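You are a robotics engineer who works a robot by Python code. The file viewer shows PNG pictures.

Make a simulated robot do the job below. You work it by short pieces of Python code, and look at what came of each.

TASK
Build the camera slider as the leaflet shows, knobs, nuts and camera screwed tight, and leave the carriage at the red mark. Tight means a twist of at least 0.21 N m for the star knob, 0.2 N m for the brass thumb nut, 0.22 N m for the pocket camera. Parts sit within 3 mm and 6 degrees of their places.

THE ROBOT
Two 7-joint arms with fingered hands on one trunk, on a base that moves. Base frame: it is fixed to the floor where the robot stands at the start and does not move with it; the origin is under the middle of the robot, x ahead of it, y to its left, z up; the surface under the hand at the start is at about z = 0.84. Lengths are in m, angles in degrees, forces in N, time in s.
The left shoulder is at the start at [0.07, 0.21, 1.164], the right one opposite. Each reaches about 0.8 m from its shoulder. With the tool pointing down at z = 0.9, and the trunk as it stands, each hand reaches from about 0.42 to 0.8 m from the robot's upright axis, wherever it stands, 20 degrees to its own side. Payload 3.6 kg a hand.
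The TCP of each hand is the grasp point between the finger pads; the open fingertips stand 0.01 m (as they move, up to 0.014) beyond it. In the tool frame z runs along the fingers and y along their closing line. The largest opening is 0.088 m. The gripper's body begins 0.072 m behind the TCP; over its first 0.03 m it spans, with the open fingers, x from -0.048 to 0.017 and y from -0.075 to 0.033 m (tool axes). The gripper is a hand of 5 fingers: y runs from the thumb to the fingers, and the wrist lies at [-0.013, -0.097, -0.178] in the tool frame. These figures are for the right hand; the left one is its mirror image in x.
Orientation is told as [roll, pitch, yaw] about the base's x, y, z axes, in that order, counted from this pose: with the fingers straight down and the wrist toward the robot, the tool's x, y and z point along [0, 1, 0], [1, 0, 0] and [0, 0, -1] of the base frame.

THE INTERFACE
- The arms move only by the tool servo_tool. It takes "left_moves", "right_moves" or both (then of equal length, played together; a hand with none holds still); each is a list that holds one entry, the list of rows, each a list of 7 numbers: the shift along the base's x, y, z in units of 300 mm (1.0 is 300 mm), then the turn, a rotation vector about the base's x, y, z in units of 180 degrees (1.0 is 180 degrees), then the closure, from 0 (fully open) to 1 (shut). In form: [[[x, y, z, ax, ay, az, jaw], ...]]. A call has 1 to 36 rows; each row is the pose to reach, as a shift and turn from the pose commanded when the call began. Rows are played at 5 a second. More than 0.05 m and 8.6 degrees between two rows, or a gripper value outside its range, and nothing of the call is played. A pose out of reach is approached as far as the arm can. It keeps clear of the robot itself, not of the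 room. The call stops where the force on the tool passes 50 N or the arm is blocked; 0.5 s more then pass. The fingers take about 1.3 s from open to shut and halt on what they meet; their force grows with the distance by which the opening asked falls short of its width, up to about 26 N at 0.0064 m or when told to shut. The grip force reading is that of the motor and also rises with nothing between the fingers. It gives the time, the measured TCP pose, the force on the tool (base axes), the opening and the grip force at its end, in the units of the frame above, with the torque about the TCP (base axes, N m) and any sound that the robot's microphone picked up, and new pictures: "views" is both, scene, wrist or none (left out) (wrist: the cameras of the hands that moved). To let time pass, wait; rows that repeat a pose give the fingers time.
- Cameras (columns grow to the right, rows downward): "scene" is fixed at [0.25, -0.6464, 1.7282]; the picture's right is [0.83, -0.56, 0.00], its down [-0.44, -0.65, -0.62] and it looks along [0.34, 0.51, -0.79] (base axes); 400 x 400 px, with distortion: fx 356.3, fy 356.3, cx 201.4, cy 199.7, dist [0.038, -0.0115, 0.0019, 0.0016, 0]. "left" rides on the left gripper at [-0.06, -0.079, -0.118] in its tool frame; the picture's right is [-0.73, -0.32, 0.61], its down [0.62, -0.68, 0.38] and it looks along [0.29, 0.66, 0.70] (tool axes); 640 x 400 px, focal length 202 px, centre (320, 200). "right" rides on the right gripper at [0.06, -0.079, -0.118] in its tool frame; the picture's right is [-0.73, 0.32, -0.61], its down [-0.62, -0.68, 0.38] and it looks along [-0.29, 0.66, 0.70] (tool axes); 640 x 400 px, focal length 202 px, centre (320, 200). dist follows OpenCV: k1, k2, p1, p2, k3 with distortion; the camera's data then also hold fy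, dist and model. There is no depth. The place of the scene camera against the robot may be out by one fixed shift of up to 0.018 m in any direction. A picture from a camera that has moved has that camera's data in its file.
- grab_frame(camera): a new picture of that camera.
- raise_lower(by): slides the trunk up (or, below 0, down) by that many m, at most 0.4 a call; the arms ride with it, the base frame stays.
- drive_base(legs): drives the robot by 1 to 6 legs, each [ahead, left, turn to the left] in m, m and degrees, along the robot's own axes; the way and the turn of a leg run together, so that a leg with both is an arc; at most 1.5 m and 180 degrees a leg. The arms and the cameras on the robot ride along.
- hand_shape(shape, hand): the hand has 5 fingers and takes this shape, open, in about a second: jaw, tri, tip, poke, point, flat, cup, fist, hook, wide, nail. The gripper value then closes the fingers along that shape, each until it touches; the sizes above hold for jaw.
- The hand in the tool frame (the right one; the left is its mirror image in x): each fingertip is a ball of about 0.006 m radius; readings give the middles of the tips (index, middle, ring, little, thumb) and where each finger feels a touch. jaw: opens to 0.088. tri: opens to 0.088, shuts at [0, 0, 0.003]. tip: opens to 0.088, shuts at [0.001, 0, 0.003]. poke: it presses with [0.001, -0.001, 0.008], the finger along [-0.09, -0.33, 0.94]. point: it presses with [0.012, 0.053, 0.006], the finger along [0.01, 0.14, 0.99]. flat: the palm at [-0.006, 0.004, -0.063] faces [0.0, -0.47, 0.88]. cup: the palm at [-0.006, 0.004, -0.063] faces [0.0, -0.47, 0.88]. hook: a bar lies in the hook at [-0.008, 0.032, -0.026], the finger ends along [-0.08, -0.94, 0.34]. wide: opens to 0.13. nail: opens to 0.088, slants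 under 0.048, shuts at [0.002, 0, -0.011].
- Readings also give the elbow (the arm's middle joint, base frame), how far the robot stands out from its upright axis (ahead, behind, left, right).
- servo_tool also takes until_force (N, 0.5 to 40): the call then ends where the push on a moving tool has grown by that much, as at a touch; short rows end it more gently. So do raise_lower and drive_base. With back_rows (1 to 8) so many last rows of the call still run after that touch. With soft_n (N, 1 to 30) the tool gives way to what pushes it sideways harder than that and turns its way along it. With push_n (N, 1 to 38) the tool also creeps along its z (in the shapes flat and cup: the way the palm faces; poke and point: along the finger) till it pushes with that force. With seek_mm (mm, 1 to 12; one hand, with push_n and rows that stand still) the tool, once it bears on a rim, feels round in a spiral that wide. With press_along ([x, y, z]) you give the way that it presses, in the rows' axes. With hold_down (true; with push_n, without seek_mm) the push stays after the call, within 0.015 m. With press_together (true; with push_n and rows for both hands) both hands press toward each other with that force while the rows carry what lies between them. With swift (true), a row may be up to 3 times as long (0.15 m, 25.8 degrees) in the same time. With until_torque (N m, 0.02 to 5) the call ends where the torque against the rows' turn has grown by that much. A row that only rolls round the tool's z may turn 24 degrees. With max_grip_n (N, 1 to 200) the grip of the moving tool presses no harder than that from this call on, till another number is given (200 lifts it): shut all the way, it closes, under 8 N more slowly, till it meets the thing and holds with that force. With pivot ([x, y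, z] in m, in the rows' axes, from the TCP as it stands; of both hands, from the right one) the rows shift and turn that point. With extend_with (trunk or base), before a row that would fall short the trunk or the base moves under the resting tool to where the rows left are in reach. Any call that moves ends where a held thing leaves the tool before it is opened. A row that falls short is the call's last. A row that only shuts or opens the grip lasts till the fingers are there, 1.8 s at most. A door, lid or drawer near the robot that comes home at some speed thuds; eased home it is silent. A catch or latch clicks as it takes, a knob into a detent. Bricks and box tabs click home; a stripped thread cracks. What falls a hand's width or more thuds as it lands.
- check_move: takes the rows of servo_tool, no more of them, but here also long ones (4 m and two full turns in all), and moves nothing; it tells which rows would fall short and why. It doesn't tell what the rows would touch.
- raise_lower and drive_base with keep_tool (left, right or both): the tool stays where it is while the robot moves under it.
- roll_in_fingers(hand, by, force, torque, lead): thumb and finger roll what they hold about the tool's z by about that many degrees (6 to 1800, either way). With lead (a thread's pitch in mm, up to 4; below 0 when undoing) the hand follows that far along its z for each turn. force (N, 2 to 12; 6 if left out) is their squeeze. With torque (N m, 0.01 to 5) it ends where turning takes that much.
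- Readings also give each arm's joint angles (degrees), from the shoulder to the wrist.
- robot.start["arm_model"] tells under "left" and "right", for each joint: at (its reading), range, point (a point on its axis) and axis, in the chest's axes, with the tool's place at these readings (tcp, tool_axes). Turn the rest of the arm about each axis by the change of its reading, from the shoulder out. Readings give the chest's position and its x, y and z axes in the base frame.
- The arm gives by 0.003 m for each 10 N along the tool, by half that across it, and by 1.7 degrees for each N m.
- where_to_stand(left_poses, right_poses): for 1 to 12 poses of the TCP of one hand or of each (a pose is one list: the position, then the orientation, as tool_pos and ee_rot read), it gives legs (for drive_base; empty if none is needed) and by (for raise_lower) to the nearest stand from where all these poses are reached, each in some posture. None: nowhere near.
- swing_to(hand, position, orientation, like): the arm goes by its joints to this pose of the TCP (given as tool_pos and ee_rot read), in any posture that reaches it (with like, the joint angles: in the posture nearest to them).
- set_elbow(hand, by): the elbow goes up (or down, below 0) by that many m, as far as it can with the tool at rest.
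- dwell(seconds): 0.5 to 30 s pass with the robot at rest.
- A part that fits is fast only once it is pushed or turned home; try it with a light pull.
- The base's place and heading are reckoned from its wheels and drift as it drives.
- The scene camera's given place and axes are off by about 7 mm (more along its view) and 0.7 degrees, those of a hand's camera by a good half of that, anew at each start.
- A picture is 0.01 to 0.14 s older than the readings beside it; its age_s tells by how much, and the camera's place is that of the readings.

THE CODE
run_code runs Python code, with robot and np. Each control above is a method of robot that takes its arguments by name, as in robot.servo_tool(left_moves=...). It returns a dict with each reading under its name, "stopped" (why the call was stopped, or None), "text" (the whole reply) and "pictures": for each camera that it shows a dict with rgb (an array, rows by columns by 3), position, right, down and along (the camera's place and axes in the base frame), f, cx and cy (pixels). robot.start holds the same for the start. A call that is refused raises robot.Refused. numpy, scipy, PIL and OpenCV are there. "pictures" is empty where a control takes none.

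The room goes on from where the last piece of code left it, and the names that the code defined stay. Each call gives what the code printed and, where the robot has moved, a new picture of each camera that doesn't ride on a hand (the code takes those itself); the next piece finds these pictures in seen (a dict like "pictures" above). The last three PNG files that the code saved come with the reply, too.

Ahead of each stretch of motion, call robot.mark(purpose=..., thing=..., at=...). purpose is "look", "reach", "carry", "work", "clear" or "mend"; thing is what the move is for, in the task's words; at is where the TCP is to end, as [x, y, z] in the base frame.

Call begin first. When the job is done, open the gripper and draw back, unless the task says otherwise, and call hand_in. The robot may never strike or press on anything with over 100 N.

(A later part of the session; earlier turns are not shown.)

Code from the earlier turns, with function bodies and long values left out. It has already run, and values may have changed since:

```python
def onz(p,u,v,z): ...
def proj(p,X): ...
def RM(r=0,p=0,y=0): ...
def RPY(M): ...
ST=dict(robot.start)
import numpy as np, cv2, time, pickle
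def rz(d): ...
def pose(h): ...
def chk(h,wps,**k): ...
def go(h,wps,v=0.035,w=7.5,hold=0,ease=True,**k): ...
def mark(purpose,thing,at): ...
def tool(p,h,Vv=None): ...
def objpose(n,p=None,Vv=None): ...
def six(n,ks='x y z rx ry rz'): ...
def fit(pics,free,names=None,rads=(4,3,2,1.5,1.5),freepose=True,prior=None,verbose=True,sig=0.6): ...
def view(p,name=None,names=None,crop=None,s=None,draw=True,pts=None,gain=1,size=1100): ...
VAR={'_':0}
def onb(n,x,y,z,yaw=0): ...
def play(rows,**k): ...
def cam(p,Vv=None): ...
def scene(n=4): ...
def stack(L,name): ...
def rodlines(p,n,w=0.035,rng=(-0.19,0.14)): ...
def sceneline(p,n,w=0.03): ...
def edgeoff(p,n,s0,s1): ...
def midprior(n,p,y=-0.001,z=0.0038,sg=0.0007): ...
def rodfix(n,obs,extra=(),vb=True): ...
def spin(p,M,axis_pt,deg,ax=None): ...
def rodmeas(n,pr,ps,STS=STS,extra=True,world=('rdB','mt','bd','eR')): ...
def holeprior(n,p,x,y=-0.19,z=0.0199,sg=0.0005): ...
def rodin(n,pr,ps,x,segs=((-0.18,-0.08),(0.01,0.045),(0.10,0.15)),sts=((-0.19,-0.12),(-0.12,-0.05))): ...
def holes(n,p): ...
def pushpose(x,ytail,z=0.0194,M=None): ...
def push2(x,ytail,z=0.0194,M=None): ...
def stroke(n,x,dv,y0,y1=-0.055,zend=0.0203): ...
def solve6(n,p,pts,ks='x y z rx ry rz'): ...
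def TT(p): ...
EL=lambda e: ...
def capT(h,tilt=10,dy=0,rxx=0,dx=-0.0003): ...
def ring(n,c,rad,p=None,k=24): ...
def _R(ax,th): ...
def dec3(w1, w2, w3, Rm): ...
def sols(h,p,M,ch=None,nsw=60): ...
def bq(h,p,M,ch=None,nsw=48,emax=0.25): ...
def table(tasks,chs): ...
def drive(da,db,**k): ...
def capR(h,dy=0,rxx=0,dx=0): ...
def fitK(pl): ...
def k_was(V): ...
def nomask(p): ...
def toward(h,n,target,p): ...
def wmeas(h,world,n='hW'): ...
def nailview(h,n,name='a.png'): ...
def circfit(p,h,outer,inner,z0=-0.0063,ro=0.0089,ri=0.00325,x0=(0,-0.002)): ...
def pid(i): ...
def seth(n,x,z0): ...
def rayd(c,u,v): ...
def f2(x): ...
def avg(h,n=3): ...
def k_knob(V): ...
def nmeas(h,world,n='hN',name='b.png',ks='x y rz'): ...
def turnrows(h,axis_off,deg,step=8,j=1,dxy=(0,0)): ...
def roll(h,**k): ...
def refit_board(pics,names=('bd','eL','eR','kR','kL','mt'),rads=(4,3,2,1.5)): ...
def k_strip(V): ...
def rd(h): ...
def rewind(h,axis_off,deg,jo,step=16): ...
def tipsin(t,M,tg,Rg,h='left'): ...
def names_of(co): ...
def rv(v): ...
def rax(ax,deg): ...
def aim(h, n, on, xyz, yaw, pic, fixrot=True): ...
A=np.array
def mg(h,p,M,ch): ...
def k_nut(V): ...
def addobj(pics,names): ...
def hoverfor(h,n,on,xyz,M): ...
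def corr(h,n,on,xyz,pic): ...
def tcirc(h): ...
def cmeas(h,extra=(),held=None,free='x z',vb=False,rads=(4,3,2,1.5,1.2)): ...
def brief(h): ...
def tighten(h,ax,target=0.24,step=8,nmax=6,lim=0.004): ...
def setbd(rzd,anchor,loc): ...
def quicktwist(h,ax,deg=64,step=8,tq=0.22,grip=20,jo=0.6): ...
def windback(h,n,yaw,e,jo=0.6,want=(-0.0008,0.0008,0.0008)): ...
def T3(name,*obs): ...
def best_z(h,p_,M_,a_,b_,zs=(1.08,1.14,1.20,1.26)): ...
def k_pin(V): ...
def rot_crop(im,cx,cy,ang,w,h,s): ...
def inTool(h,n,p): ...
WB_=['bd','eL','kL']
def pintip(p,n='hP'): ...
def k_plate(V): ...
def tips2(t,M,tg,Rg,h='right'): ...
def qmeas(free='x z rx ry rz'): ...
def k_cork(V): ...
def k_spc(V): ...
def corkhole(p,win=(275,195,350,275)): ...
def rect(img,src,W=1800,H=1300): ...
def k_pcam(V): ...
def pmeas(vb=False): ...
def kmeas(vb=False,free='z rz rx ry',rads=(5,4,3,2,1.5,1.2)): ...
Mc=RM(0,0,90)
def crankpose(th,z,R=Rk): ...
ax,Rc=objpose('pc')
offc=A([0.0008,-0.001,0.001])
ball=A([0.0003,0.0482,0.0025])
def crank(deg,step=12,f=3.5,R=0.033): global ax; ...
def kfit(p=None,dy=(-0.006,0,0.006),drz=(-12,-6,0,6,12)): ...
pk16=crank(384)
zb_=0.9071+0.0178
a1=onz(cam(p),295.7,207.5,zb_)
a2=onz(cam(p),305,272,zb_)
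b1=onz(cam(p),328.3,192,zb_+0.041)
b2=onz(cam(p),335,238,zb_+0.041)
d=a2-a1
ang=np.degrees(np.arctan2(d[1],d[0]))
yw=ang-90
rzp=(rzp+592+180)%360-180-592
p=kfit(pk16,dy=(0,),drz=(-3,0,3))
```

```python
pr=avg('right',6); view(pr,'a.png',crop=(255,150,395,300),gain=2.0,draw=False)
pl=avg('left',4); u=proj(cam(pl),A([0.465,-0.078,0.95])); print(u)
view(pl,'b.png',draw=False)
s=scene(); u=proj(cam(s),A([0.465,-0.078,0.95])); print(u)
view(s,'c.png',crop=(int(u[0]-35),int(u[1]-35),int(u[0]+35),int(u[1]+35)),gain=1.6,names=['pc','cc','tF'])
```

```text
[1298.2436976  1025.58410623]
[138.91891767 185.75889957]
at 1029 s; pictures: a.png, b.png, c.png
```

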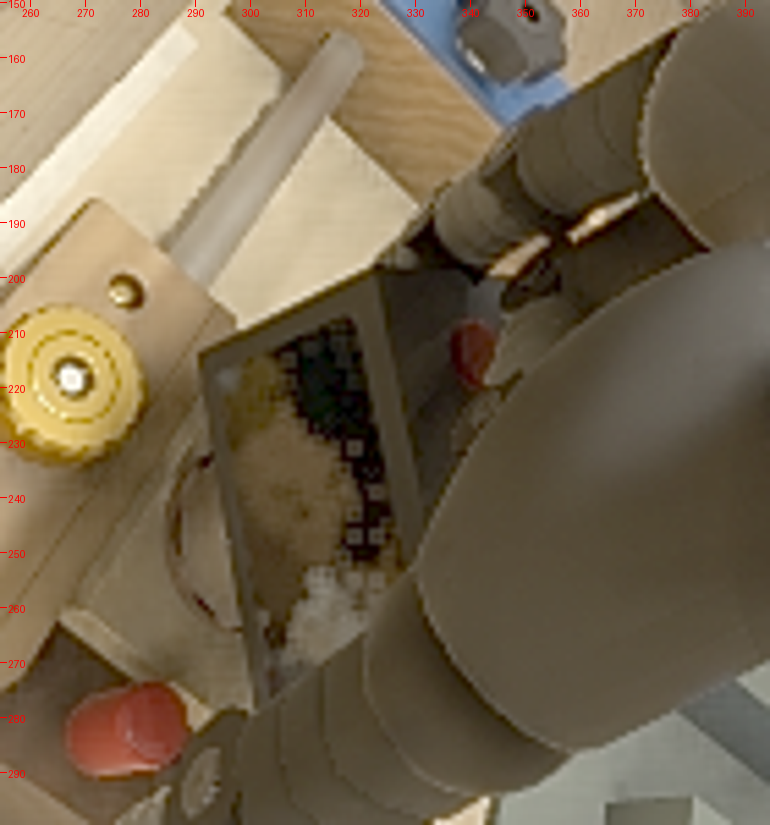

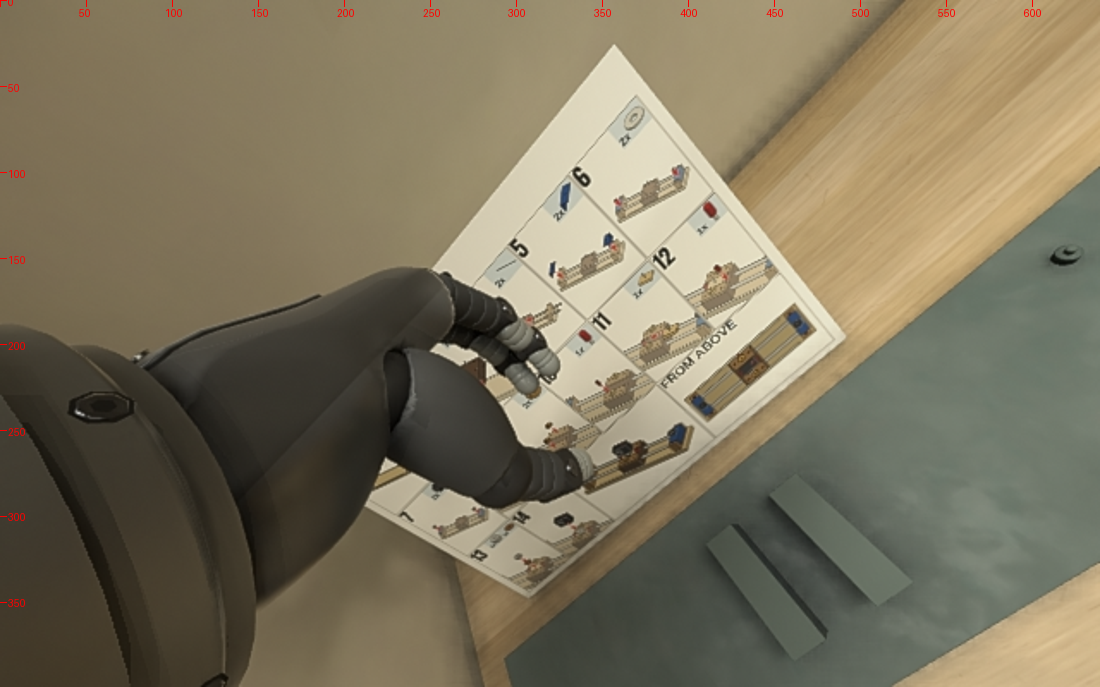

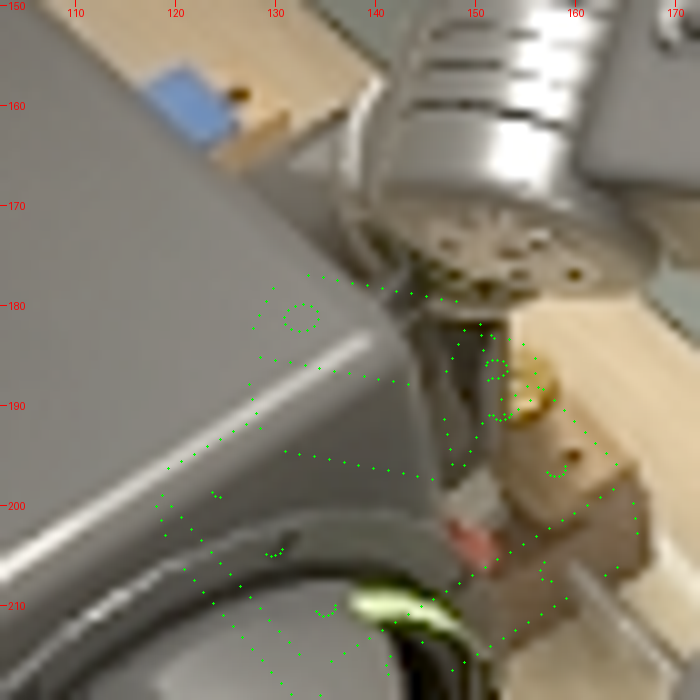

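```python
p=pr; VAR['cc.y']=0.025
fit([p],['cc.y','cc.rz'],names=WB_+['cc','gN','tN','pR'],rads=(5,4,3,2,1.5,1.2),verbose=2)
from scipy.optimize import least_squares
Lc,Wc,Hc=VAR['pc.L'],VAR['pc.W'],VAR['pc.H']
def linedist(P1,P2,uv):
    a=proj(cam(p),P1); b=proj(cam(p),P2); d=(b-a)/np.linalg.norm(b-a); return (uv[0]-a[0])*d[1]-(uv[1]-a[1])*d[0]
ks=['pc.x','pc.y','pc.z','pc.rx','pc.ry','pc.rz']; sc_=A([1e-3,1e-3,1e-3,1,1,1])
VAR['pt.x']=0; VAR['pt.y']=0
def res(x,zs=1.0):
    for k,v,s_ in zip(ks,x,sc_): VAR[k]=v*s_
    t,R=objpose('pc'); Pq=lambda *a:t+R@A(a)
    r=list(proj(cam(p),Pq(Wc,-Lc,Hc))-A([323.3,197.8]))+list(proj(cam(p),Pq(Wc,-Lc,0))-A([290.5,213.7]))
    r+=[linedist(Pq(Wc,-Lc,0),Pq(Wc,Lc,0),(300.8,277)),linedist(Pq(Wc,-Lc,Hc),Pq(Wc,Lc,Hc),(330.5,245)),linedist(Pq(Wc,-Lc,Hc),Pq(-Wc,-Lc,Hc),(341,199))]
    r+=list((proj(cam(p),Pq(VAR['pc.bx'],VAR['pc.by'],Hc+0.0012))-A([341,213.5]))*0.5)
    return np.r_[r,(x[2]-17.8)*zs]
for zs in (1.0,0.01):
    o=least_squares(res,[0,0,17.8,0,0,-590],kwargs={'zs':zs}); print(np.round(o.x,1),np.round(o.fun,1))
o=least_squares(res,[0,0,17.8,0,0,-590]); res(o.x)
view(p,'a.png',crop=(255,150,395,300),gain=2.0,names=['pc','sp','ck','pt','tN','pR','gN'])
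print(ST['right_touch'],ST['right_ft_force'])
```

```text
790/bd:45,0.78 790/cc:209,0.21 790/eL:92,0.45 790/gN:186,0.23 790/kL:31,0.12 790/pR:38,0.47 790/tN:71,0.25
  cc y 22.01(0.40) rz -0.26(0.12)
  r186 x -1.17(0.12) y 0.85(0.47) z -0.33(0.22) rx 0.03(0.07) ry 0.04(0.08) rz -0.16(0.08)
[   3.    -3.6   17.9    4.6   -0.9 -586.6] [-1.   0.1  0.5 -0.6  0.3 -1.   0.5 -0.4  0.1  0.1]
[  -0.1   -2.7   22.4    3.6   -2.3 -586.4] [-1.   0.1  0.5 -0.4  0.4 -0.9  0.2  0.2  0.3  0. ]
[[-0.0028, 0.0441, 0.0015], None, None, None, None] [-1.6, 1.9, -0.7]
at 1029 s; pictures: a.png
```

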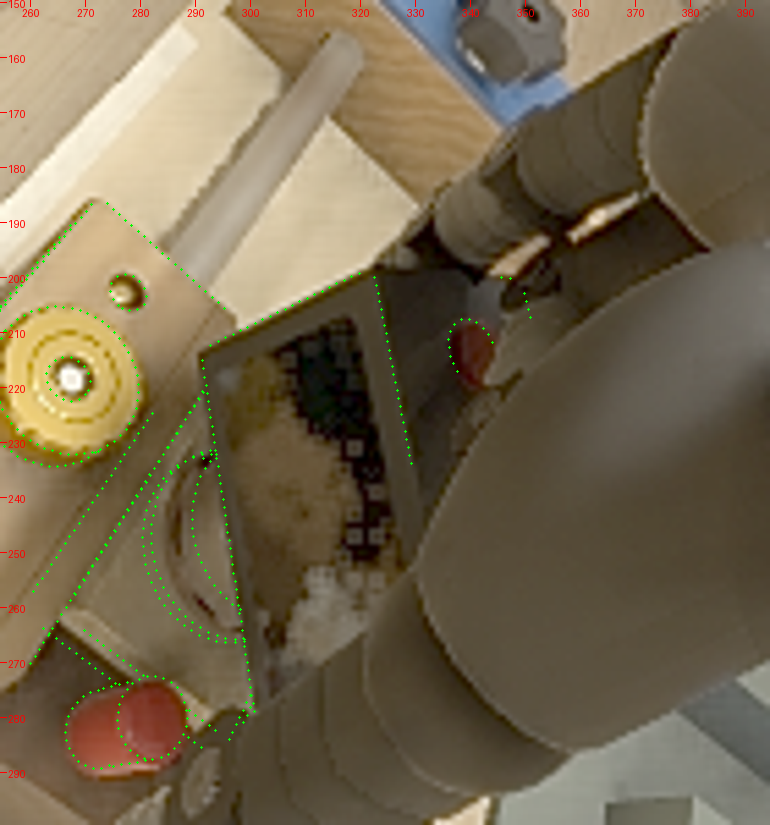

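```python
VAR.update({'pc.x':0,'pc.y':0,'pc.z':0.0176,'pc.rx':0,'pc.ry':0,'pc.rz':-587,'pt.x':0.0008,'pt.y':0.0})
def cyaw(): return VAR['pc.rz']+VAR['pt.rz']+VAR['cc.rz']+VAR['bd.rz']
def gpose(target=130):
    """hand yaw, TCP (true) and axis offset in tool for a tip pinch on the camera"""
    psi=cyaw(); k=int(round((target-psi)/90)); y=psi+90*k
    a_,Rc=objpose('pc'); long=(k%2==1)
    off=A([0,0 if long else -0.0098,VAR['pc.H']-0.0065])
    M=RM(0,0,y); t=a_+Rc@off
    return y,t,M,M.T@(a_-t),long
y,t,M,eax,lg=gpose(); print(y,t,eax,lg)
offc=A([-0.001,-0.001,0.001])
p0,M0=pose('right')
mark('mend','pocket camera',t)
wps=[(p0+A([-0.002,0.003,0.001]),M0,0),(t+offc,M,0)]
print(chk('right',wps))
r=go('right',wps,v=0.012,quiet=True); brief('right')
p=kfit(); pk17=p
fit([p],six('pc'),names=['pc'],rads=(2,1.5,1.2),freepose=False)
view(p,'b.png',crop=(220,160,380,320),gain=2.0,names=['pc','pt','tN','tF','pR','gN','gF'])
```

```text
129.57770752504996 [ 0.46550161 -0.0848141   0.95931784] [0.00009094 0.00003381 0.03461896] True
every row is in reach
right fingertips at the last pose, as now bent (base frame): [[0.44, 0.009, 0.956], [0.478, -0.014, 0.999], [0.489, -0.006, 1.007], [0.496, 0.001, 1.012], [0.507, -0.051, 0.959]]
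yaw 129.4 Tz -0.04 F [-0.1, 0.1, 0.4] ff 0.0 touch [[-2.8, 44.1, 1.5], None, None] tips [[-0.6, 48.8, 2.3], [-7.7, -3.6, -39.3], [0.1, -49.5, 0.7]]
798/bd:28,0.84 798/cc:184,0.26 798/eL:6,0.19 798/gF:98,0.22 798/gN:116,0.27 798/pR:41,0.53 798/tF:2,0.81 798/tN:72,0.41
  cc y 21.76(0.56) rz -0.02(0.12)
798/pc:149,0.23
  pt x 1.12(0.08) y 1.44(0.11)
  pc rz -586.57(0.24)
798/pc:145,0.17
  pt x 1.20(0.09) y 0.94(0.22)
  pc rz -586.74(0.24) z 18.43(0.31)
z model 0.0176 ball in camera frame [  1.5 -50.8  30.4]
798/pc:146,0.16
  pc x -0.60(0.25) y -0.07(0.14) z 18.41(0.31) rx -0.00(0.25) ry 0.26(0.25) rz -586.74(0.24)
at 1032 s; pictures: scene, a.png, b.png
```

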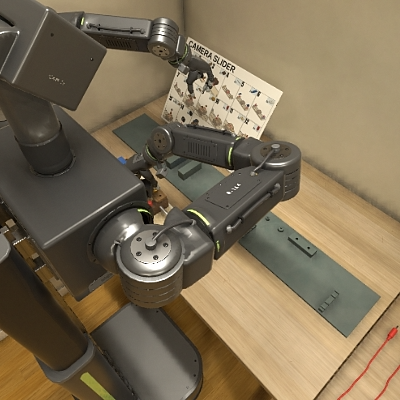

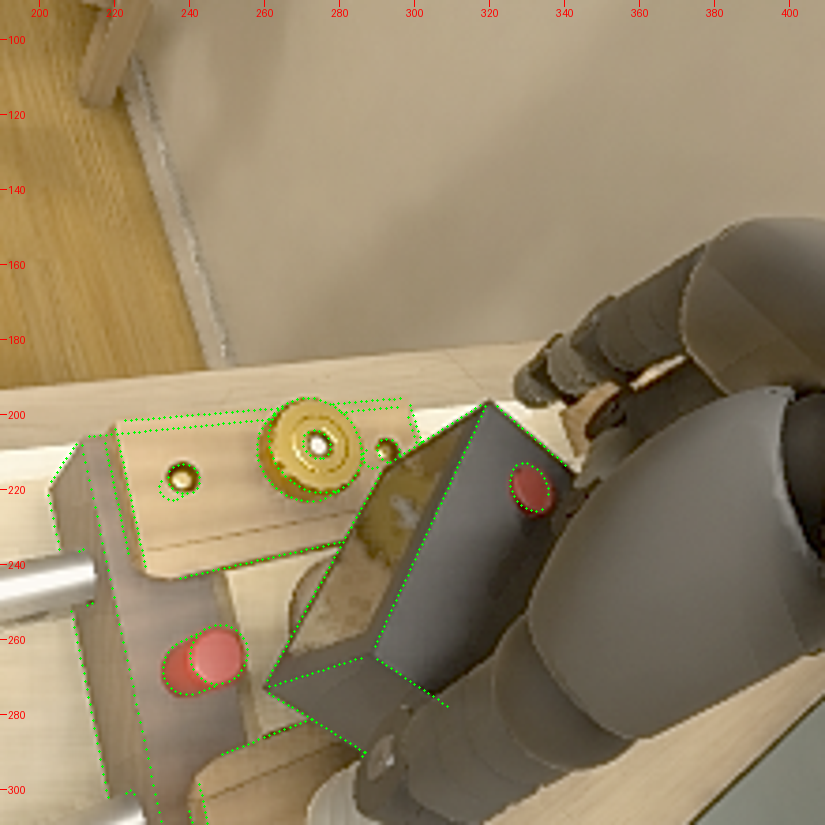

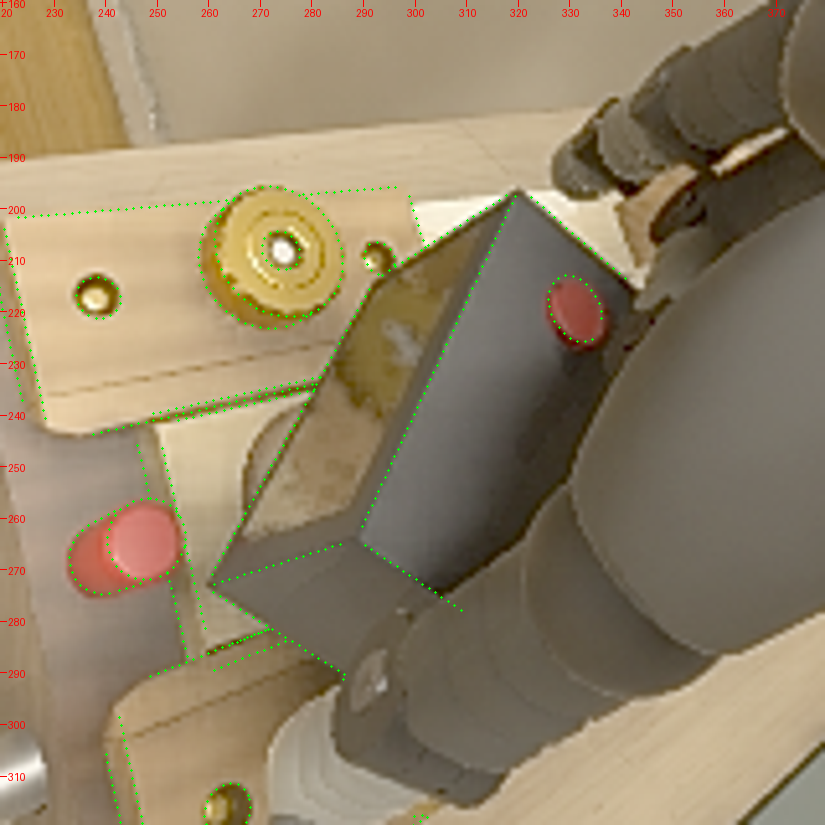

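```python
VAR.update({'pc.x':0,'pc.y':0,'pc.z':0.0182,'pc.rx':0,'pc.ry':0,'pt.x':0.0012,'pt.y':0.0008})
def stroke(p,deg=90,tq=0.15,grip=8,nxt=130):
    global offc
    tv,Mv=tool(p,'right'); p0,M0=pose('right')
    y,t,M,eax,lg=gpose(RPY(M0)[2]); dyaw=RPY(M0)[2]-RPY(Mv)[2]
    pg=p0+(t-tv)*0.9; Mg=RM(0,0,y+dyaw)
    print('grip yaw',round(y,1),'long' if lg else 'short','corr',np.round((t-tv)*1000,1))
    c0=pg+Mg@eax; n=int(np.ceil(deg/8.3))
    # the axis is led gently to the middle of the plate's play
    a_,_=objpose('pc'); c_,_=onb('cc',0,0,0); dc=(c_-a_)*A([0.6,0.6,0])
    rows=[(pg,Mg,0.12 if lg else 0.4),(pg,Mg,1)]
    for i in range(1,n+1):
        Mi=rz(-deg*i/n)@Mg; rows.append((c0+dc*i/n-A([0,0,0.0014*deg/360*i/n])-Mi@eax,Mi,1))
    mark('work','pocket camera',rows[-1][0])
    r=play({'right':rows},until_torque=tq,max_grip_n=grip,quiet=True); st=r['stopped']; print(st); brief('right')
    p1,M1=pose('right'); done=RPY(Mg)[2]-RPY(M1)[2]; print('turned',round(done,1))
    VAR['pc.rz']-=done; VAR['pc.z']-=0.0014*done/360
    return st
def back(nxt=130):
    p1,M1=pose('right')
    VAR['pt.x']*=0.4; VAR['pt.y']*=0.4
    y,t,M,eax,lg=gpose(nxt); y1=RPY(M1)[2]
    n=max(1,int(np.ceil(abs(y-y1)/8.3))); pe=t+offc
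    rows=[(p1,M1,0.0)]+[(p1+(pe-p1)*i/n,RM(0,0,y1+(y-y1)*i/n),0.0 if (lg or i<n) else 0.15) for i in range(1,n+1)]
    r=play({'right':rows},quiet=True); print(r['stopped']); brief('right')
    return kfit(dy=(-0.003,0.002),drz=(-5,0,5))
st=stroke(pk17)
if not st: p=back(); pk18=p
```

```text
grip yaw 130.1 long corr [ 3.6 -0.3  2.4]
None
yaw 40.5 Tz 0.05 F [0.8, 0.1, -0.8] ff 8.4 touch [[-0.2, 29.0, 3.3], None, [-0.2, -29.2, 1.8]] tips [[0.0, 32.5, 2.9], [-7.5, -2.2, -49.0], [-1.1, -34.7, 2.0]]
turned 90.0
None
yaw 130.4 Tz -0.03 F [0.2, 0.7, -0.4] ff 0.0 touch [[-0.2, 29.0, 3.3], None, [-0.2, -29.2, 1.8]] tips [[-0.6, 42.8, 3.2], [-8.2, -2.3, -39.9], [-0.2, -44.6, 1.8]]
801/bd:43,0.40 801/cc:170,0.29 801/eL:3,0.20 801/gF:118,0.27 801/gN:86,0.26 801/pR:39,0.58 801/tF:44,0.27 801/tN:48,0.22
  cc y 21.58(0.66) rz -0.17(0.11)
801/pc:157,0.13
  pt x 0.19(0.07) y -0.41(0.08)
  pc rz -675.58(0.25)
801/pc:155,0.12
  pt x 0.14(0.15) y -0.33(0.25)
  pc rz -675.55(0.26) z 17.72(0.41)
z model 0.01785 ball in camera frame [45.3 -9.6 30.4]
at 1040 s; pictures: scene, a.png
```

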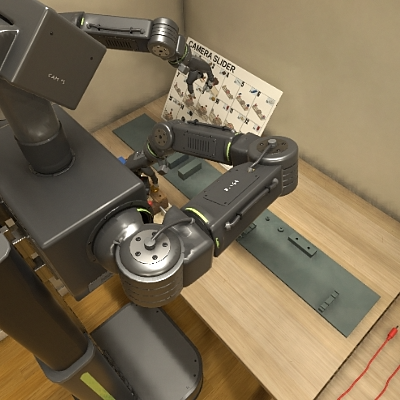

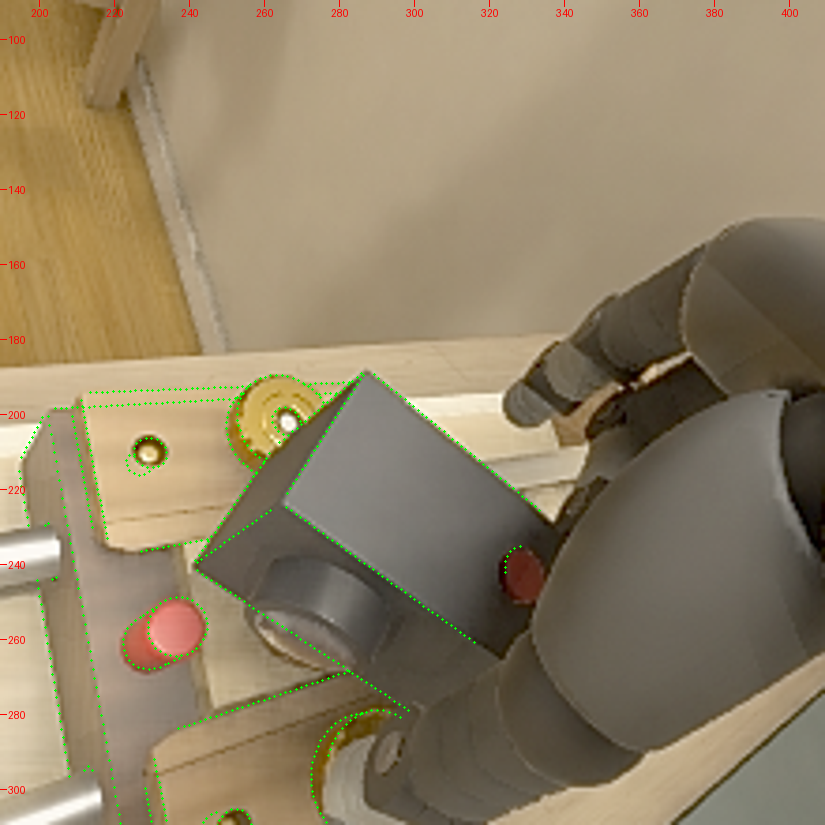

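```python
for i in range(2):
    st=stroke(p)
    if st: break
    p=back()
    if abs(VAR['pt.x'])>0.003 or abs(VAR['pt.y'])>0.003: break
```

```text
grip yaw 131.1 short corr [ 2.8 -0.9  0.9]
None
yaw 40.8 Tz 0.04 F [1.8, -0.7, 0.6] ff 8.1 touch [[0.1, 15.3, 2.3], None, [-1.3, -17.1, 2.3]] tips [[0.6, 18.8, 2.7], [-6.8, -2.4, -48.6], [-1.0, -21.6, 1.5]]
turned 90.0
None
yaw 131.3 Tz 0.0 F [1.0, -0.3, -0.1] ff 0.0 touch [[0.1, 15.3, 2.3], None, [-1.3, -17.1, 2.3]] tips [[-0.1, 49.0, 1.6], [-7.5, -3.2, -40.3], [-0.1, -50.0, 0.7]]
804/bd:65,0.53 804/cc:176,0.27 804/eL:11,0.90 804/gF:102,0.20 804/gN:108,0.28 804/pR:42,0.45 804/tF:5,0.46 804/tN:63,0.25
  cc y 21.09(0.76) rz -0.61(0.10)
804/pc:128,0.18
  pt x 0.17(0.09) y -0.30(0.10)
  pc rz -763.09(0.25)
804/pc:128,0.16
  pt x 0.09(0.10) y -0.04(0.23)
  pc rz -763.04(0.26) z 17.12(0.33)
z model 0.0175 ball in camera frame [ 0.4 50.7 31.1]
grip yaw 133.1 long corr [ 2.2 -0.3  2. ]
None
yaw 42.9 Tz 0.07 F [1.8, -0.3, 0.9] ff 7.8 touch [[-1.4, 27.6, 2.6], None, [1.4, -30.7, 1.9]] tips [[-0.8, 31.3, 2.9], [-7.0, -2.0, -48.9], [1.4, -33.9, 2.4]]
turned 90.0
None
yaw 133.4 Tz -0.02 F [0.1, 0.0, 0.2] ff 0.0 touch [[-1.4, 27.6, 2.6], None, [1.4, -30.7, 1.9]] tips [[0.1, 43.7, 3.7], [-7.5, -2.3, -40.4], [0.6, -44.0, 3.4]]
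807/bd:70,0.36 807/cc:160,0.26 807/gF:115,0.22 807/gN:86,0.29 807/pR:41,0.45 807/tF:42,0.31 807/tN:46,0.26
  cc y 22.39(0.81) rz -0.56(0.10)
807/pc:115,0.19
  pt x -0.50(0.10) y -1.06(0.11)
  pc rz -852.45(0.39)
807/pc:111,0.13
  pt x -0.64(0.13) y -0.66(0.28)
  pc rz -852.34(0.39) z 16.47(0.41)
z model 0.017150000000000002 ball in camera frame [-46.8 -10.7  29.7]
at 1058 s; pictures: scene, a.png
```

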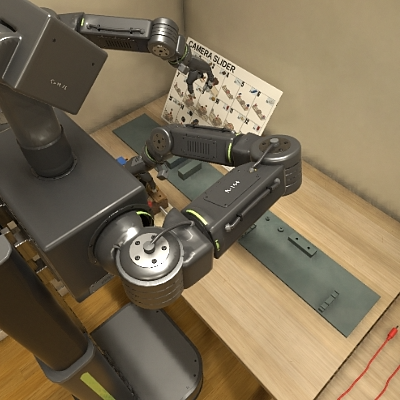

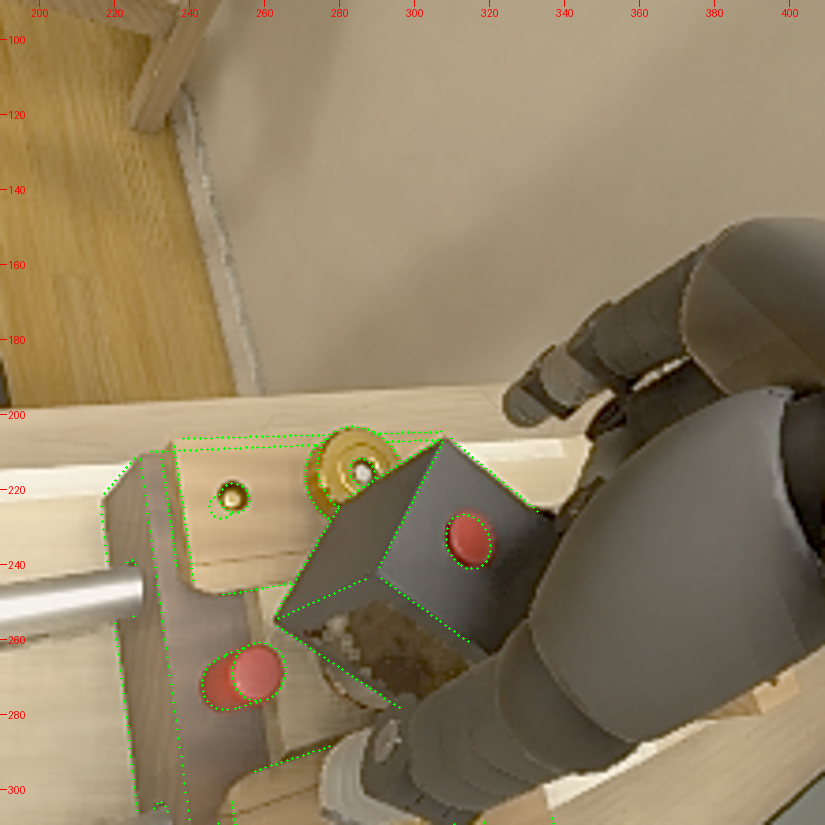

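```python
offc=A([0.001,-0.0013,0.0018]); VAR['pc.z']=0.0165
for i in range(2):
    st=stroke(p,deg=93)
    if st: break
    p=back()
    if abs(VAR['pt.x'])>0.003 or abs(VAR['pt.y'])>0.003: break
```

```text
grip yaw 133.8 short corr [ 3.  -1.4  0.4]
None
yaw 40.5 Tz 0.04 F [-1.4, 1.4, 0.9] ff 7.4 touch [[-1.4, 15.7, 3.8], None, [0.3, -16.1, 1.2]] tips [[-1.2, 19.1, 3.3], [-6.8, -1.7, -49.2], [-0.5, -20.3, 2.1]]
turned 93.0
None
yaw 131.2 Tz 0.01 F [0.1, 0.3, 0.3] ff 0.0 touch [[-1.4, 15.7, 3.8], None, [0.3, -16.1, 1.2]] tips [[-0.1, 49.3, 1.6], [-7.5, -4.0, -39.8], [0.2, -49.6, 1.4]]
810/bd:65,0.58 810/cc:173,0.24 810/eL:10,0.38 810/gF:99,0.26 810/gN:106,0.23 810/pR:42,0.44 810/tF:3,0.30 810/tN:69,0.31
  cc y 21.85(0.63) rz -0.67(0.10)
810/pc:150,0.20
  pt x 0.29(0.08) y -0.84(0.09)
  pc rz -943.58(0.24)
810/pc:151,0.17
  pt x 0.47(0.09) y -1.34(0.21)
  pc rz -943.65(0.24) z 16.81(0.29)
z model 0.016138333333333334 ball in camera frame [ -1.9 -50.7  32.7]
grip yaw 132.6 long corr [ 0.6 -1.4  0.4]
None
yaw 39.7 Tz 0.01 F [0.5, 0.2, 0.2] ff 8.2 touch [[0.4, 27.1, 3.1], None, [0.3, -30.9, 2.9]] tips [[-0.9, 31.2, 2.4], [-7.7, -2.0, -49.5], [-0.9, -34.5, 3.4]]
turned 93.0
None
yaw 129.8 Tz 0.0 F [-0.1, -0.3, -0.6] ff 0.0 touch [[0.4, 27.1, 3.1], None, [0.3, -30.9, 2.9]] tips [[0.6, 43.5, 3.3], [-7.1, -3.6, -40.2], [-0.4, -43.9, 2.9]]
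813/bd:66,0.55 813/cc:174,0.23 813/eL:3,0.71 813/gF:113,0.32 813/gN:83,0.30 813/pR:42,0.53 813/tF:35,0.37 813/tN:46,0.19
  cc y 21.44(0.78) rz -0.88(0.11)
813/pc:156,0.12
  pt x -0.29(0.07) y -0.44(0.08)
  pc rz -1033.51(0.26)
813/pc:156,0.13
  pt x -0.34(0.17) y -0.36(0.27)
  pc rz -1033.47(0.27) z 15.66(0.45)
z model 0.015776666666666668 ball in camera frame [ 43.9 -11.6  30.8]
at 1083 s; pictures: scene, a.png
```

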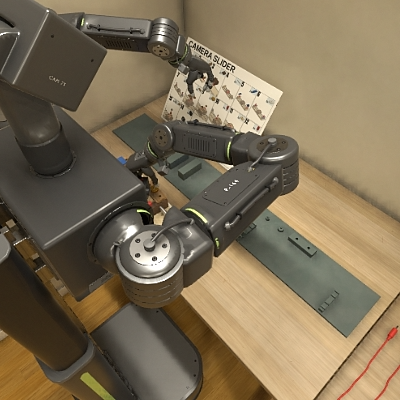

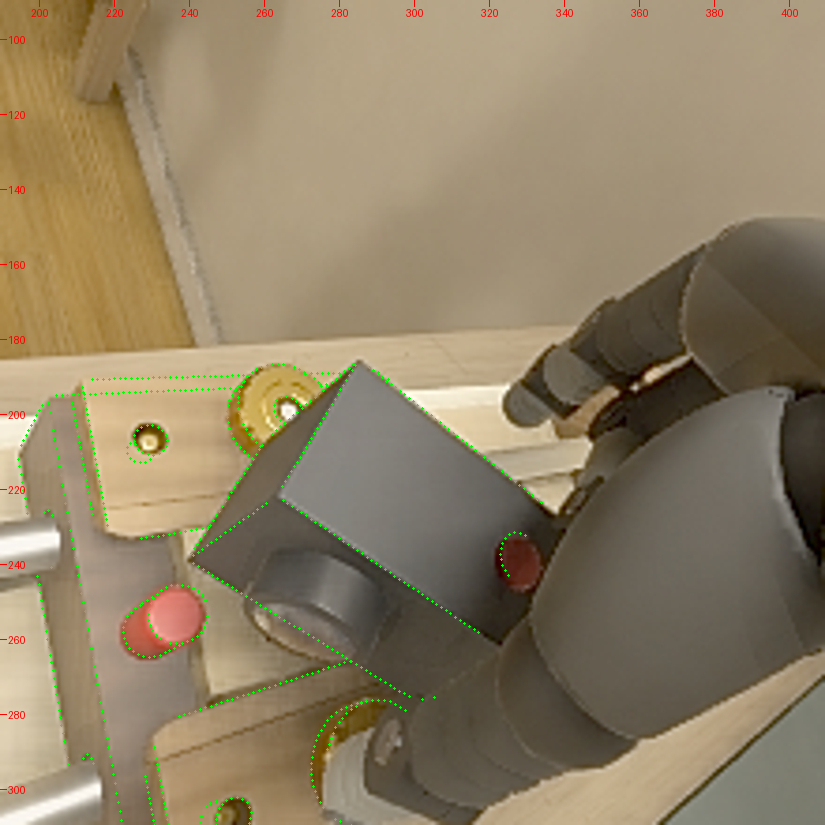

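```python
st=stroke(p,deg=93,tq=0.15,grip=12)
print(ST['right_ft_torque'])
if not st: p=back()
```

```text
grip yaw 132.4 short corr [ 0.2 -0.5  0.4]
None
yaw 39.4 Tz 0.05 F [-0.1, 1.6, 1.0] ff 12.3 touch [[0.1, 14.1, 4.0], None, [-0.1, -16.9, 1.8]] tips [[0.0, 17.3, 3.7], [-7.5, -1.8, -49.7], [0.4, -21.1, 2.6]]
turned 93.0
[0.01, -0.03, 0.05]
None
yaw 129.7 Tz -0.05 F [-0.6, 0.2, -0.1] ff 0.1 touch [[0.1, 14.1, 4.0], None, [-0.1, -16.9, 1.8]] tips [[0.3, 48.9, 1.6], [-8.2, -3.2, -39.0], [-0.6, -50.3, 0.6]]
816/bd:65,0.48 816/cc:167,0.24 816/eL:5,0.58 816/gF:92,0.28 816/gN:107,0.22 816/pR:41,0.50 816/tF:5,0.83 816/tN:65,0.29
  cc y 21.11(0.73) rz -0.59(0.10)
816/pc:148,0.24
  pt x 0.18(0.08) y -1.35(0.09)
  pc rz -1125.44(0.24)
816/pc:146,0.17
  pt x 0.34(0.09) y -1.91(0.21)
  pc rz -1125.54(0.23) z 16.23(0.31)
z model 0.015415000000000002 ball in camera frame [ 1.  49.5 32.4]
at 1097 s; pictures: scene, a.png
```

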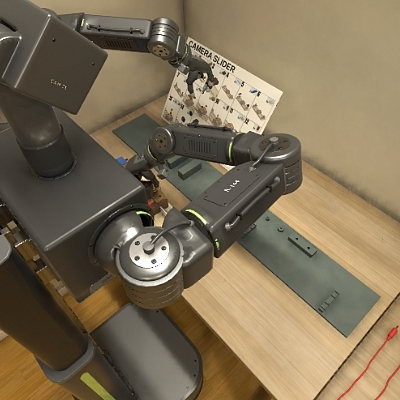

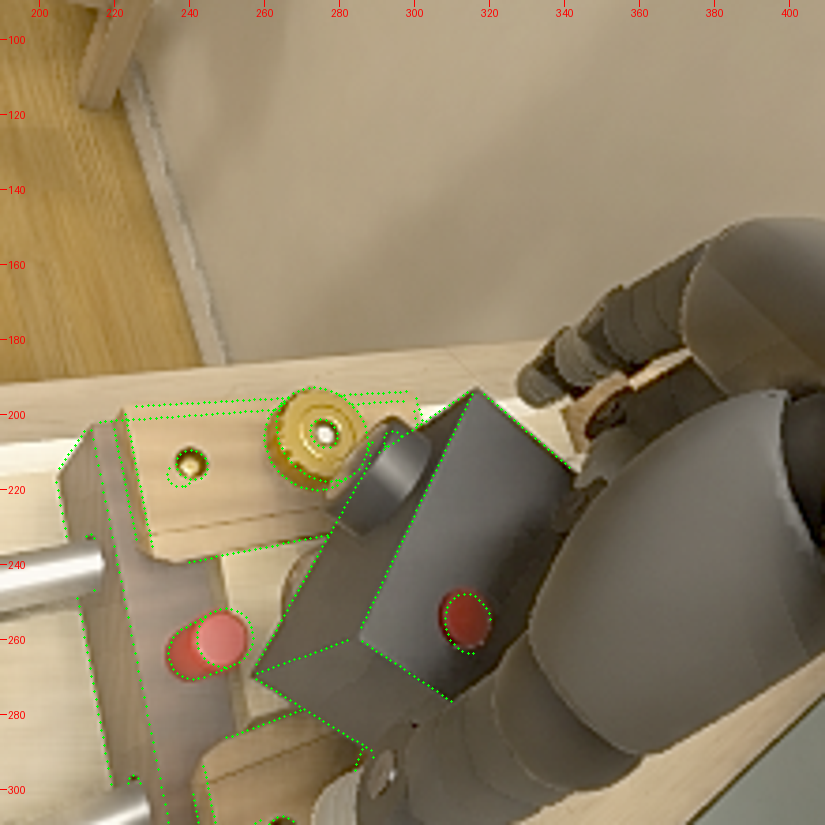

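```python
st=stroke(p,deg=93,tq=0.15,grip=16)
print(ST['right_ft_torque'])
if not st and ST['right_ft_torque'][2]<0.1: p=back()
```

```text
grip yaw 130.8 long corr [ 0.2 -0.6  0.7]
None
yaw 37.6 Tz 0.03 F [0.5, -1.1, 0.5] ff 15.6 touch [[0.1, 26.7, 3.1], None, [-1.8, -31.5, 2.4]] tips [[0.3, 30.4, 2.8], [-9.1, -2.5, -48.8], [-1.0, -33.9, 2.8]]
turned 93.0
[0.04, -0.02, 0.03]
None
yaw 128.0 Tz 0.0 F [0.5, -0.2, -0.2] ff 0.1 touch [[0.1, 26.7, 3.1], None, [-1.8, -31.5, 2.4]] tips [[-0.1, 41.7, 3.6], [-7.6, -2.6, -38.6], [-0.2, -43.0, 2.7]]
819/bd:60,0.24 819/cc:166,0.20 819/eL:4,0.09 819/gF:110,0.18 819/gN:87,0.24 819/pR:41,0.44 819/tF:27,0.25 819/tN:52,0.21
  cc y 22.00(0.58) rz -0.76(0.08)
819/pc:116,0.13
  pt x -0.33(0.09) y 0.11(0.11)
  pc rz -1217.84(0.36)
819/pc:114,0.10
  pt x -0.26(0.11) y -0.14(0.28)
  pc rz -1217.72(0.35) z 15.47(0.40)
z model 0.015053333333333335 ball in camera frame [-40.8 -10.3  30.7]
at 1109 s; pictures: scene, a.png
```

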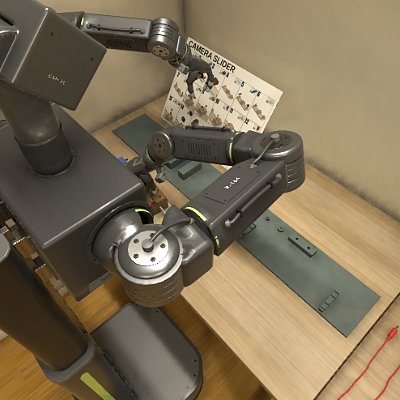

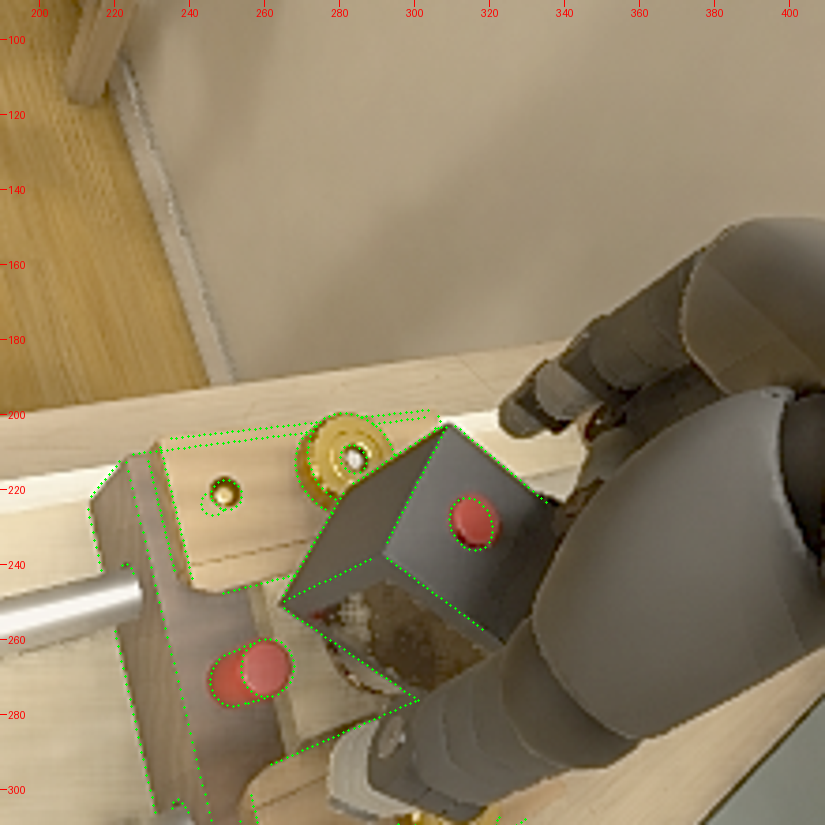

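```python
st=stroke(p,deg=92,tq=0.15,grip=18)
print(ST['right_ft_torque'])
if not st and ST['right_ft_torque'][2]<0.1: p=back()
```

```text
grip yaw 128.2 short corr [0.1 1.2 0.1]
None
yaw 36.2 Tz 0.16 F [1.1, -0.1, 1.1] ff 17.5 touch [[0.3, 13.8, 2.7], None, [-0.5, -18.0, 2.2]] tips [[0.2, 17.5, 2.5], [-7.9, -1.7, -49.1], [-1.2, -21.4, 2.6]]
turned 92.0
[0.02, -0.02, 0.16]
at 1116 s; pictures: scene
```

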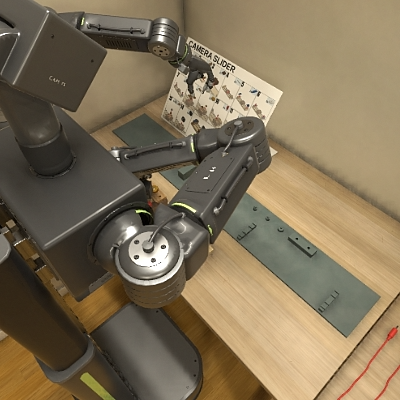

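```python
VAR['pc.z']=0.0149; VAR['pc.rz']+=4
p=back(); pk19=p
print(VAR['pc.rz'],cyaw(),VAR['bd.rz'])
print([ (k,VAR[k]) for k in VAR if k.startswith('bd')])
```

```text
None
yaw 130.3 Tz 0.0 F [0.3, -0.8, 0.7] ff 0.1 touch [[0.3, 13.8, 2.7], None, [-0.5, -18.0, 2.2]] tips [[-0.1, 49.3, 2.1], [-7.9, -4.8, -39.7], [-0.8, -50.0, 1.1]]
822/bd:65,0.25 822/cc:175,0.29 822/eL:5,0.08 822/gF:98,0.23 822/gN:109,0.24 822/pR:41,0.44 822/tF:4,0.49 822/tN:69,0.40
  cc y 21.59(0.56) rz -0.74(0.09)
822/pc:149,0.26
  pt x 0.17(0.09) y 0.85(0.11)
  pc rz -1304.14(0.25)
822/pc:151,0.16
  pt x 0.45(0.09) y -0.22(0.21)
  pc rz -1304.56(0.23) z 16.52(0.29)
z model 0.0149 ball in camera frame [ -2.  -49.5  32.3]
-1304.1402423414047 -1218.0485161620427 -2.766747323448802
[('bd.x', 0.46352657595698216), ('bd.y', -0.10685484054286429), ('bd.z', 0.8614175698530275), ('bd.rz', -2.766747323448802), ('bd.rx', 0.0), ('bd.ry', 0.0)]
at 1124 s; pictures: scene, a.png
```

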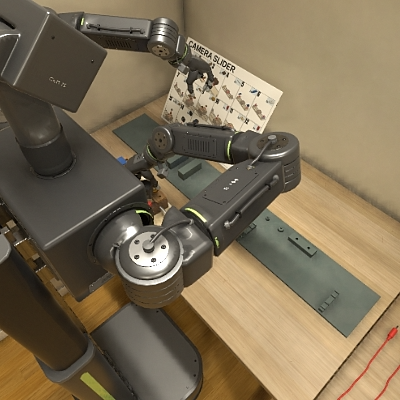

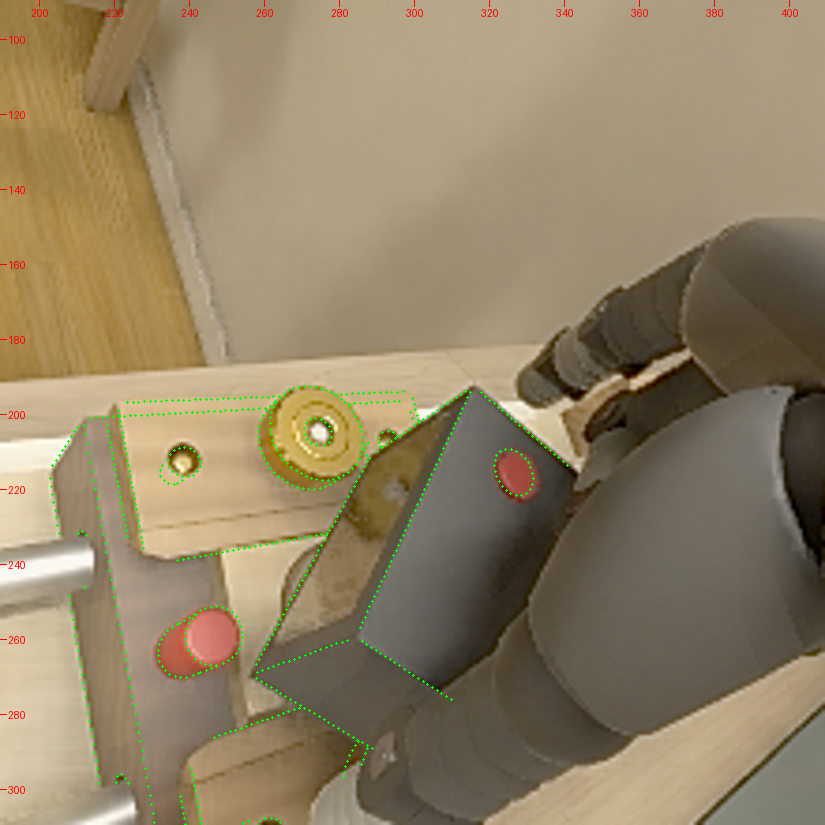

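```python
V0=dict(VAR)
view(p,'a.png',crop=(225,215,305,295),gain=1.8,draw=False,size=720)
view(pk17,'b.png',crop=(229,220,309,300),gain=1.8,draw=False,size=720)
VAR.update(V0)
VAR['pc.z']=0.0149
fit([p],six('pc'),names=['pc'],rads=(2,1.5,1.2),freepose=False)
VAR.update(V0)
```

```text
822/pc:154,0.13
  pc x -1.22(0.24) y -0.37(0.15) z 16.57(0.30) rx -0.16(0.23) ry 0.26(0.21) rz -1304.56(0.23)
at 1124 s; pictures: a.png, b.png
```

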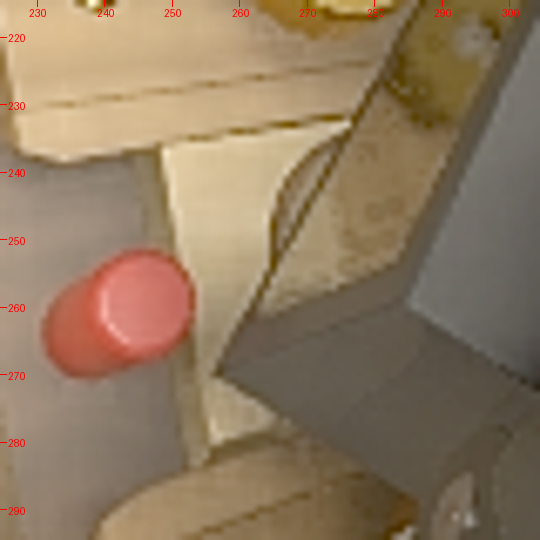

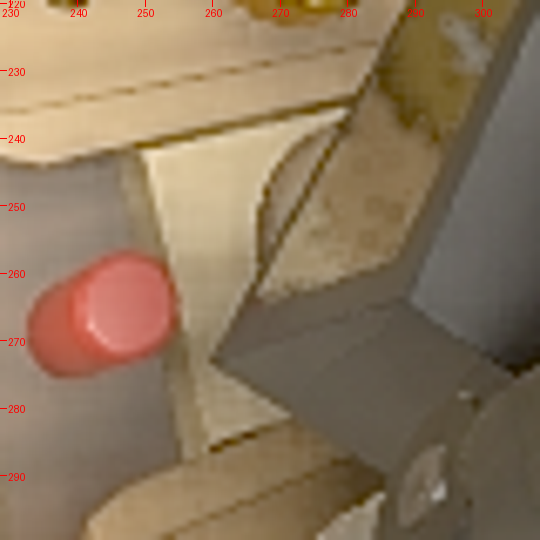

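```python
VAR.update({'pc.z':0.0155,'pt.x':0.0003,'pt.y':-0.0002,'pc.rz':-1304.5})
st=stroke(p,deg=46,tq=0.27,grip=20)
print(ST['right_ft_torque'],ST['right_ft_force'], r['text'][-300:] if False else '')
p=avg('right'); pk20=p
fit([p],['cc.y','cc.rz'],names=WB_+['cc','gN','gF','tN','tF','pR'],rads=(5,4,3,2,1.5,1.2),verbose=2)
VAR['pc.rz']+=4
fit([p],six('pc'),names=['pc'],rads=(4,3,2,1.5,1.2),freepose=False)
view(p,'a.png',crop=(190,130,390,330),gain=1.8,names=['pc','cc','gN','gF','tN','tF','pL','pR','bd','eL'])
```

```text
grip yaw 131.6 long corr [-0.1 -1.5  0.9]
None
yaw 85.9 Tz 0.2 F [-0.6, -0.7, 1.7] ff 19.7 touch [[-1.4, 28.1, 3.6], None, [-1.6, -30.6, 2.8]] tips [[-0.9, 30.7, 3.6], [-9.0, -2.3, -48.4], [-0.8, -32.8, 3.2]]
turned 46.0
[-0.06, -0.01, 0.2] [-0.6, -0.7, 1.7] 
825/bd:90,0.61 825/cc:252,0.24 825/eL:117,0.14 825/gF:63,0.48 825/gN:216,0.23 825/kL:56,0.12 825/pR:40,0.37 825/tN:83,0.36
  cc y 21.61(0.35) rz -1.14(0.08)
  r204 x 0.73(0.10) y 0.21(0.42) z -1.11(0.19) rx -0.00(0.07) ry 0.00(0.08) rz 0.02(0.04)
825/pc:126,0.14
  pc x -0.89(0.29) y -0.34(0.19) z 15.72(0.54) rx -0.17(0.27) ry -0.04(0.32) rz -1348.20(0.22)
at 1127 s; pictures: scene, a.png
```

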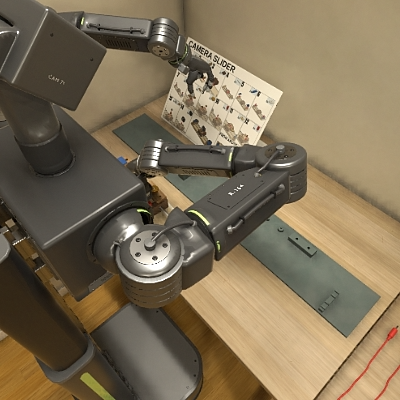

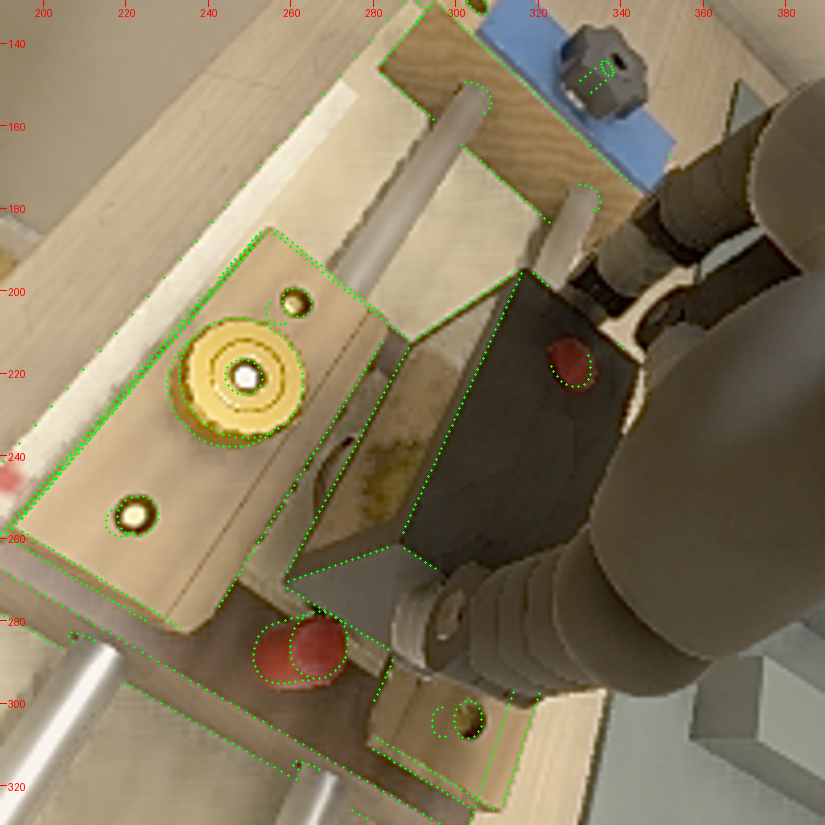

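```python
r=robot.grab_frame(camera='right'); print([k for k in r.keys()])
Ts=[]
for i in range(6):
    r=robot.grab_frame(camera='right'); Ts.append(r.get('right_ft_torque'))
print(Ts, r.get('t'))
```

```text
['stopped', 'text', 'taken', 'pictures']
[None, None, None, None, None, None] None
at 1127 s; pictures: none, as the robot has not moved
```

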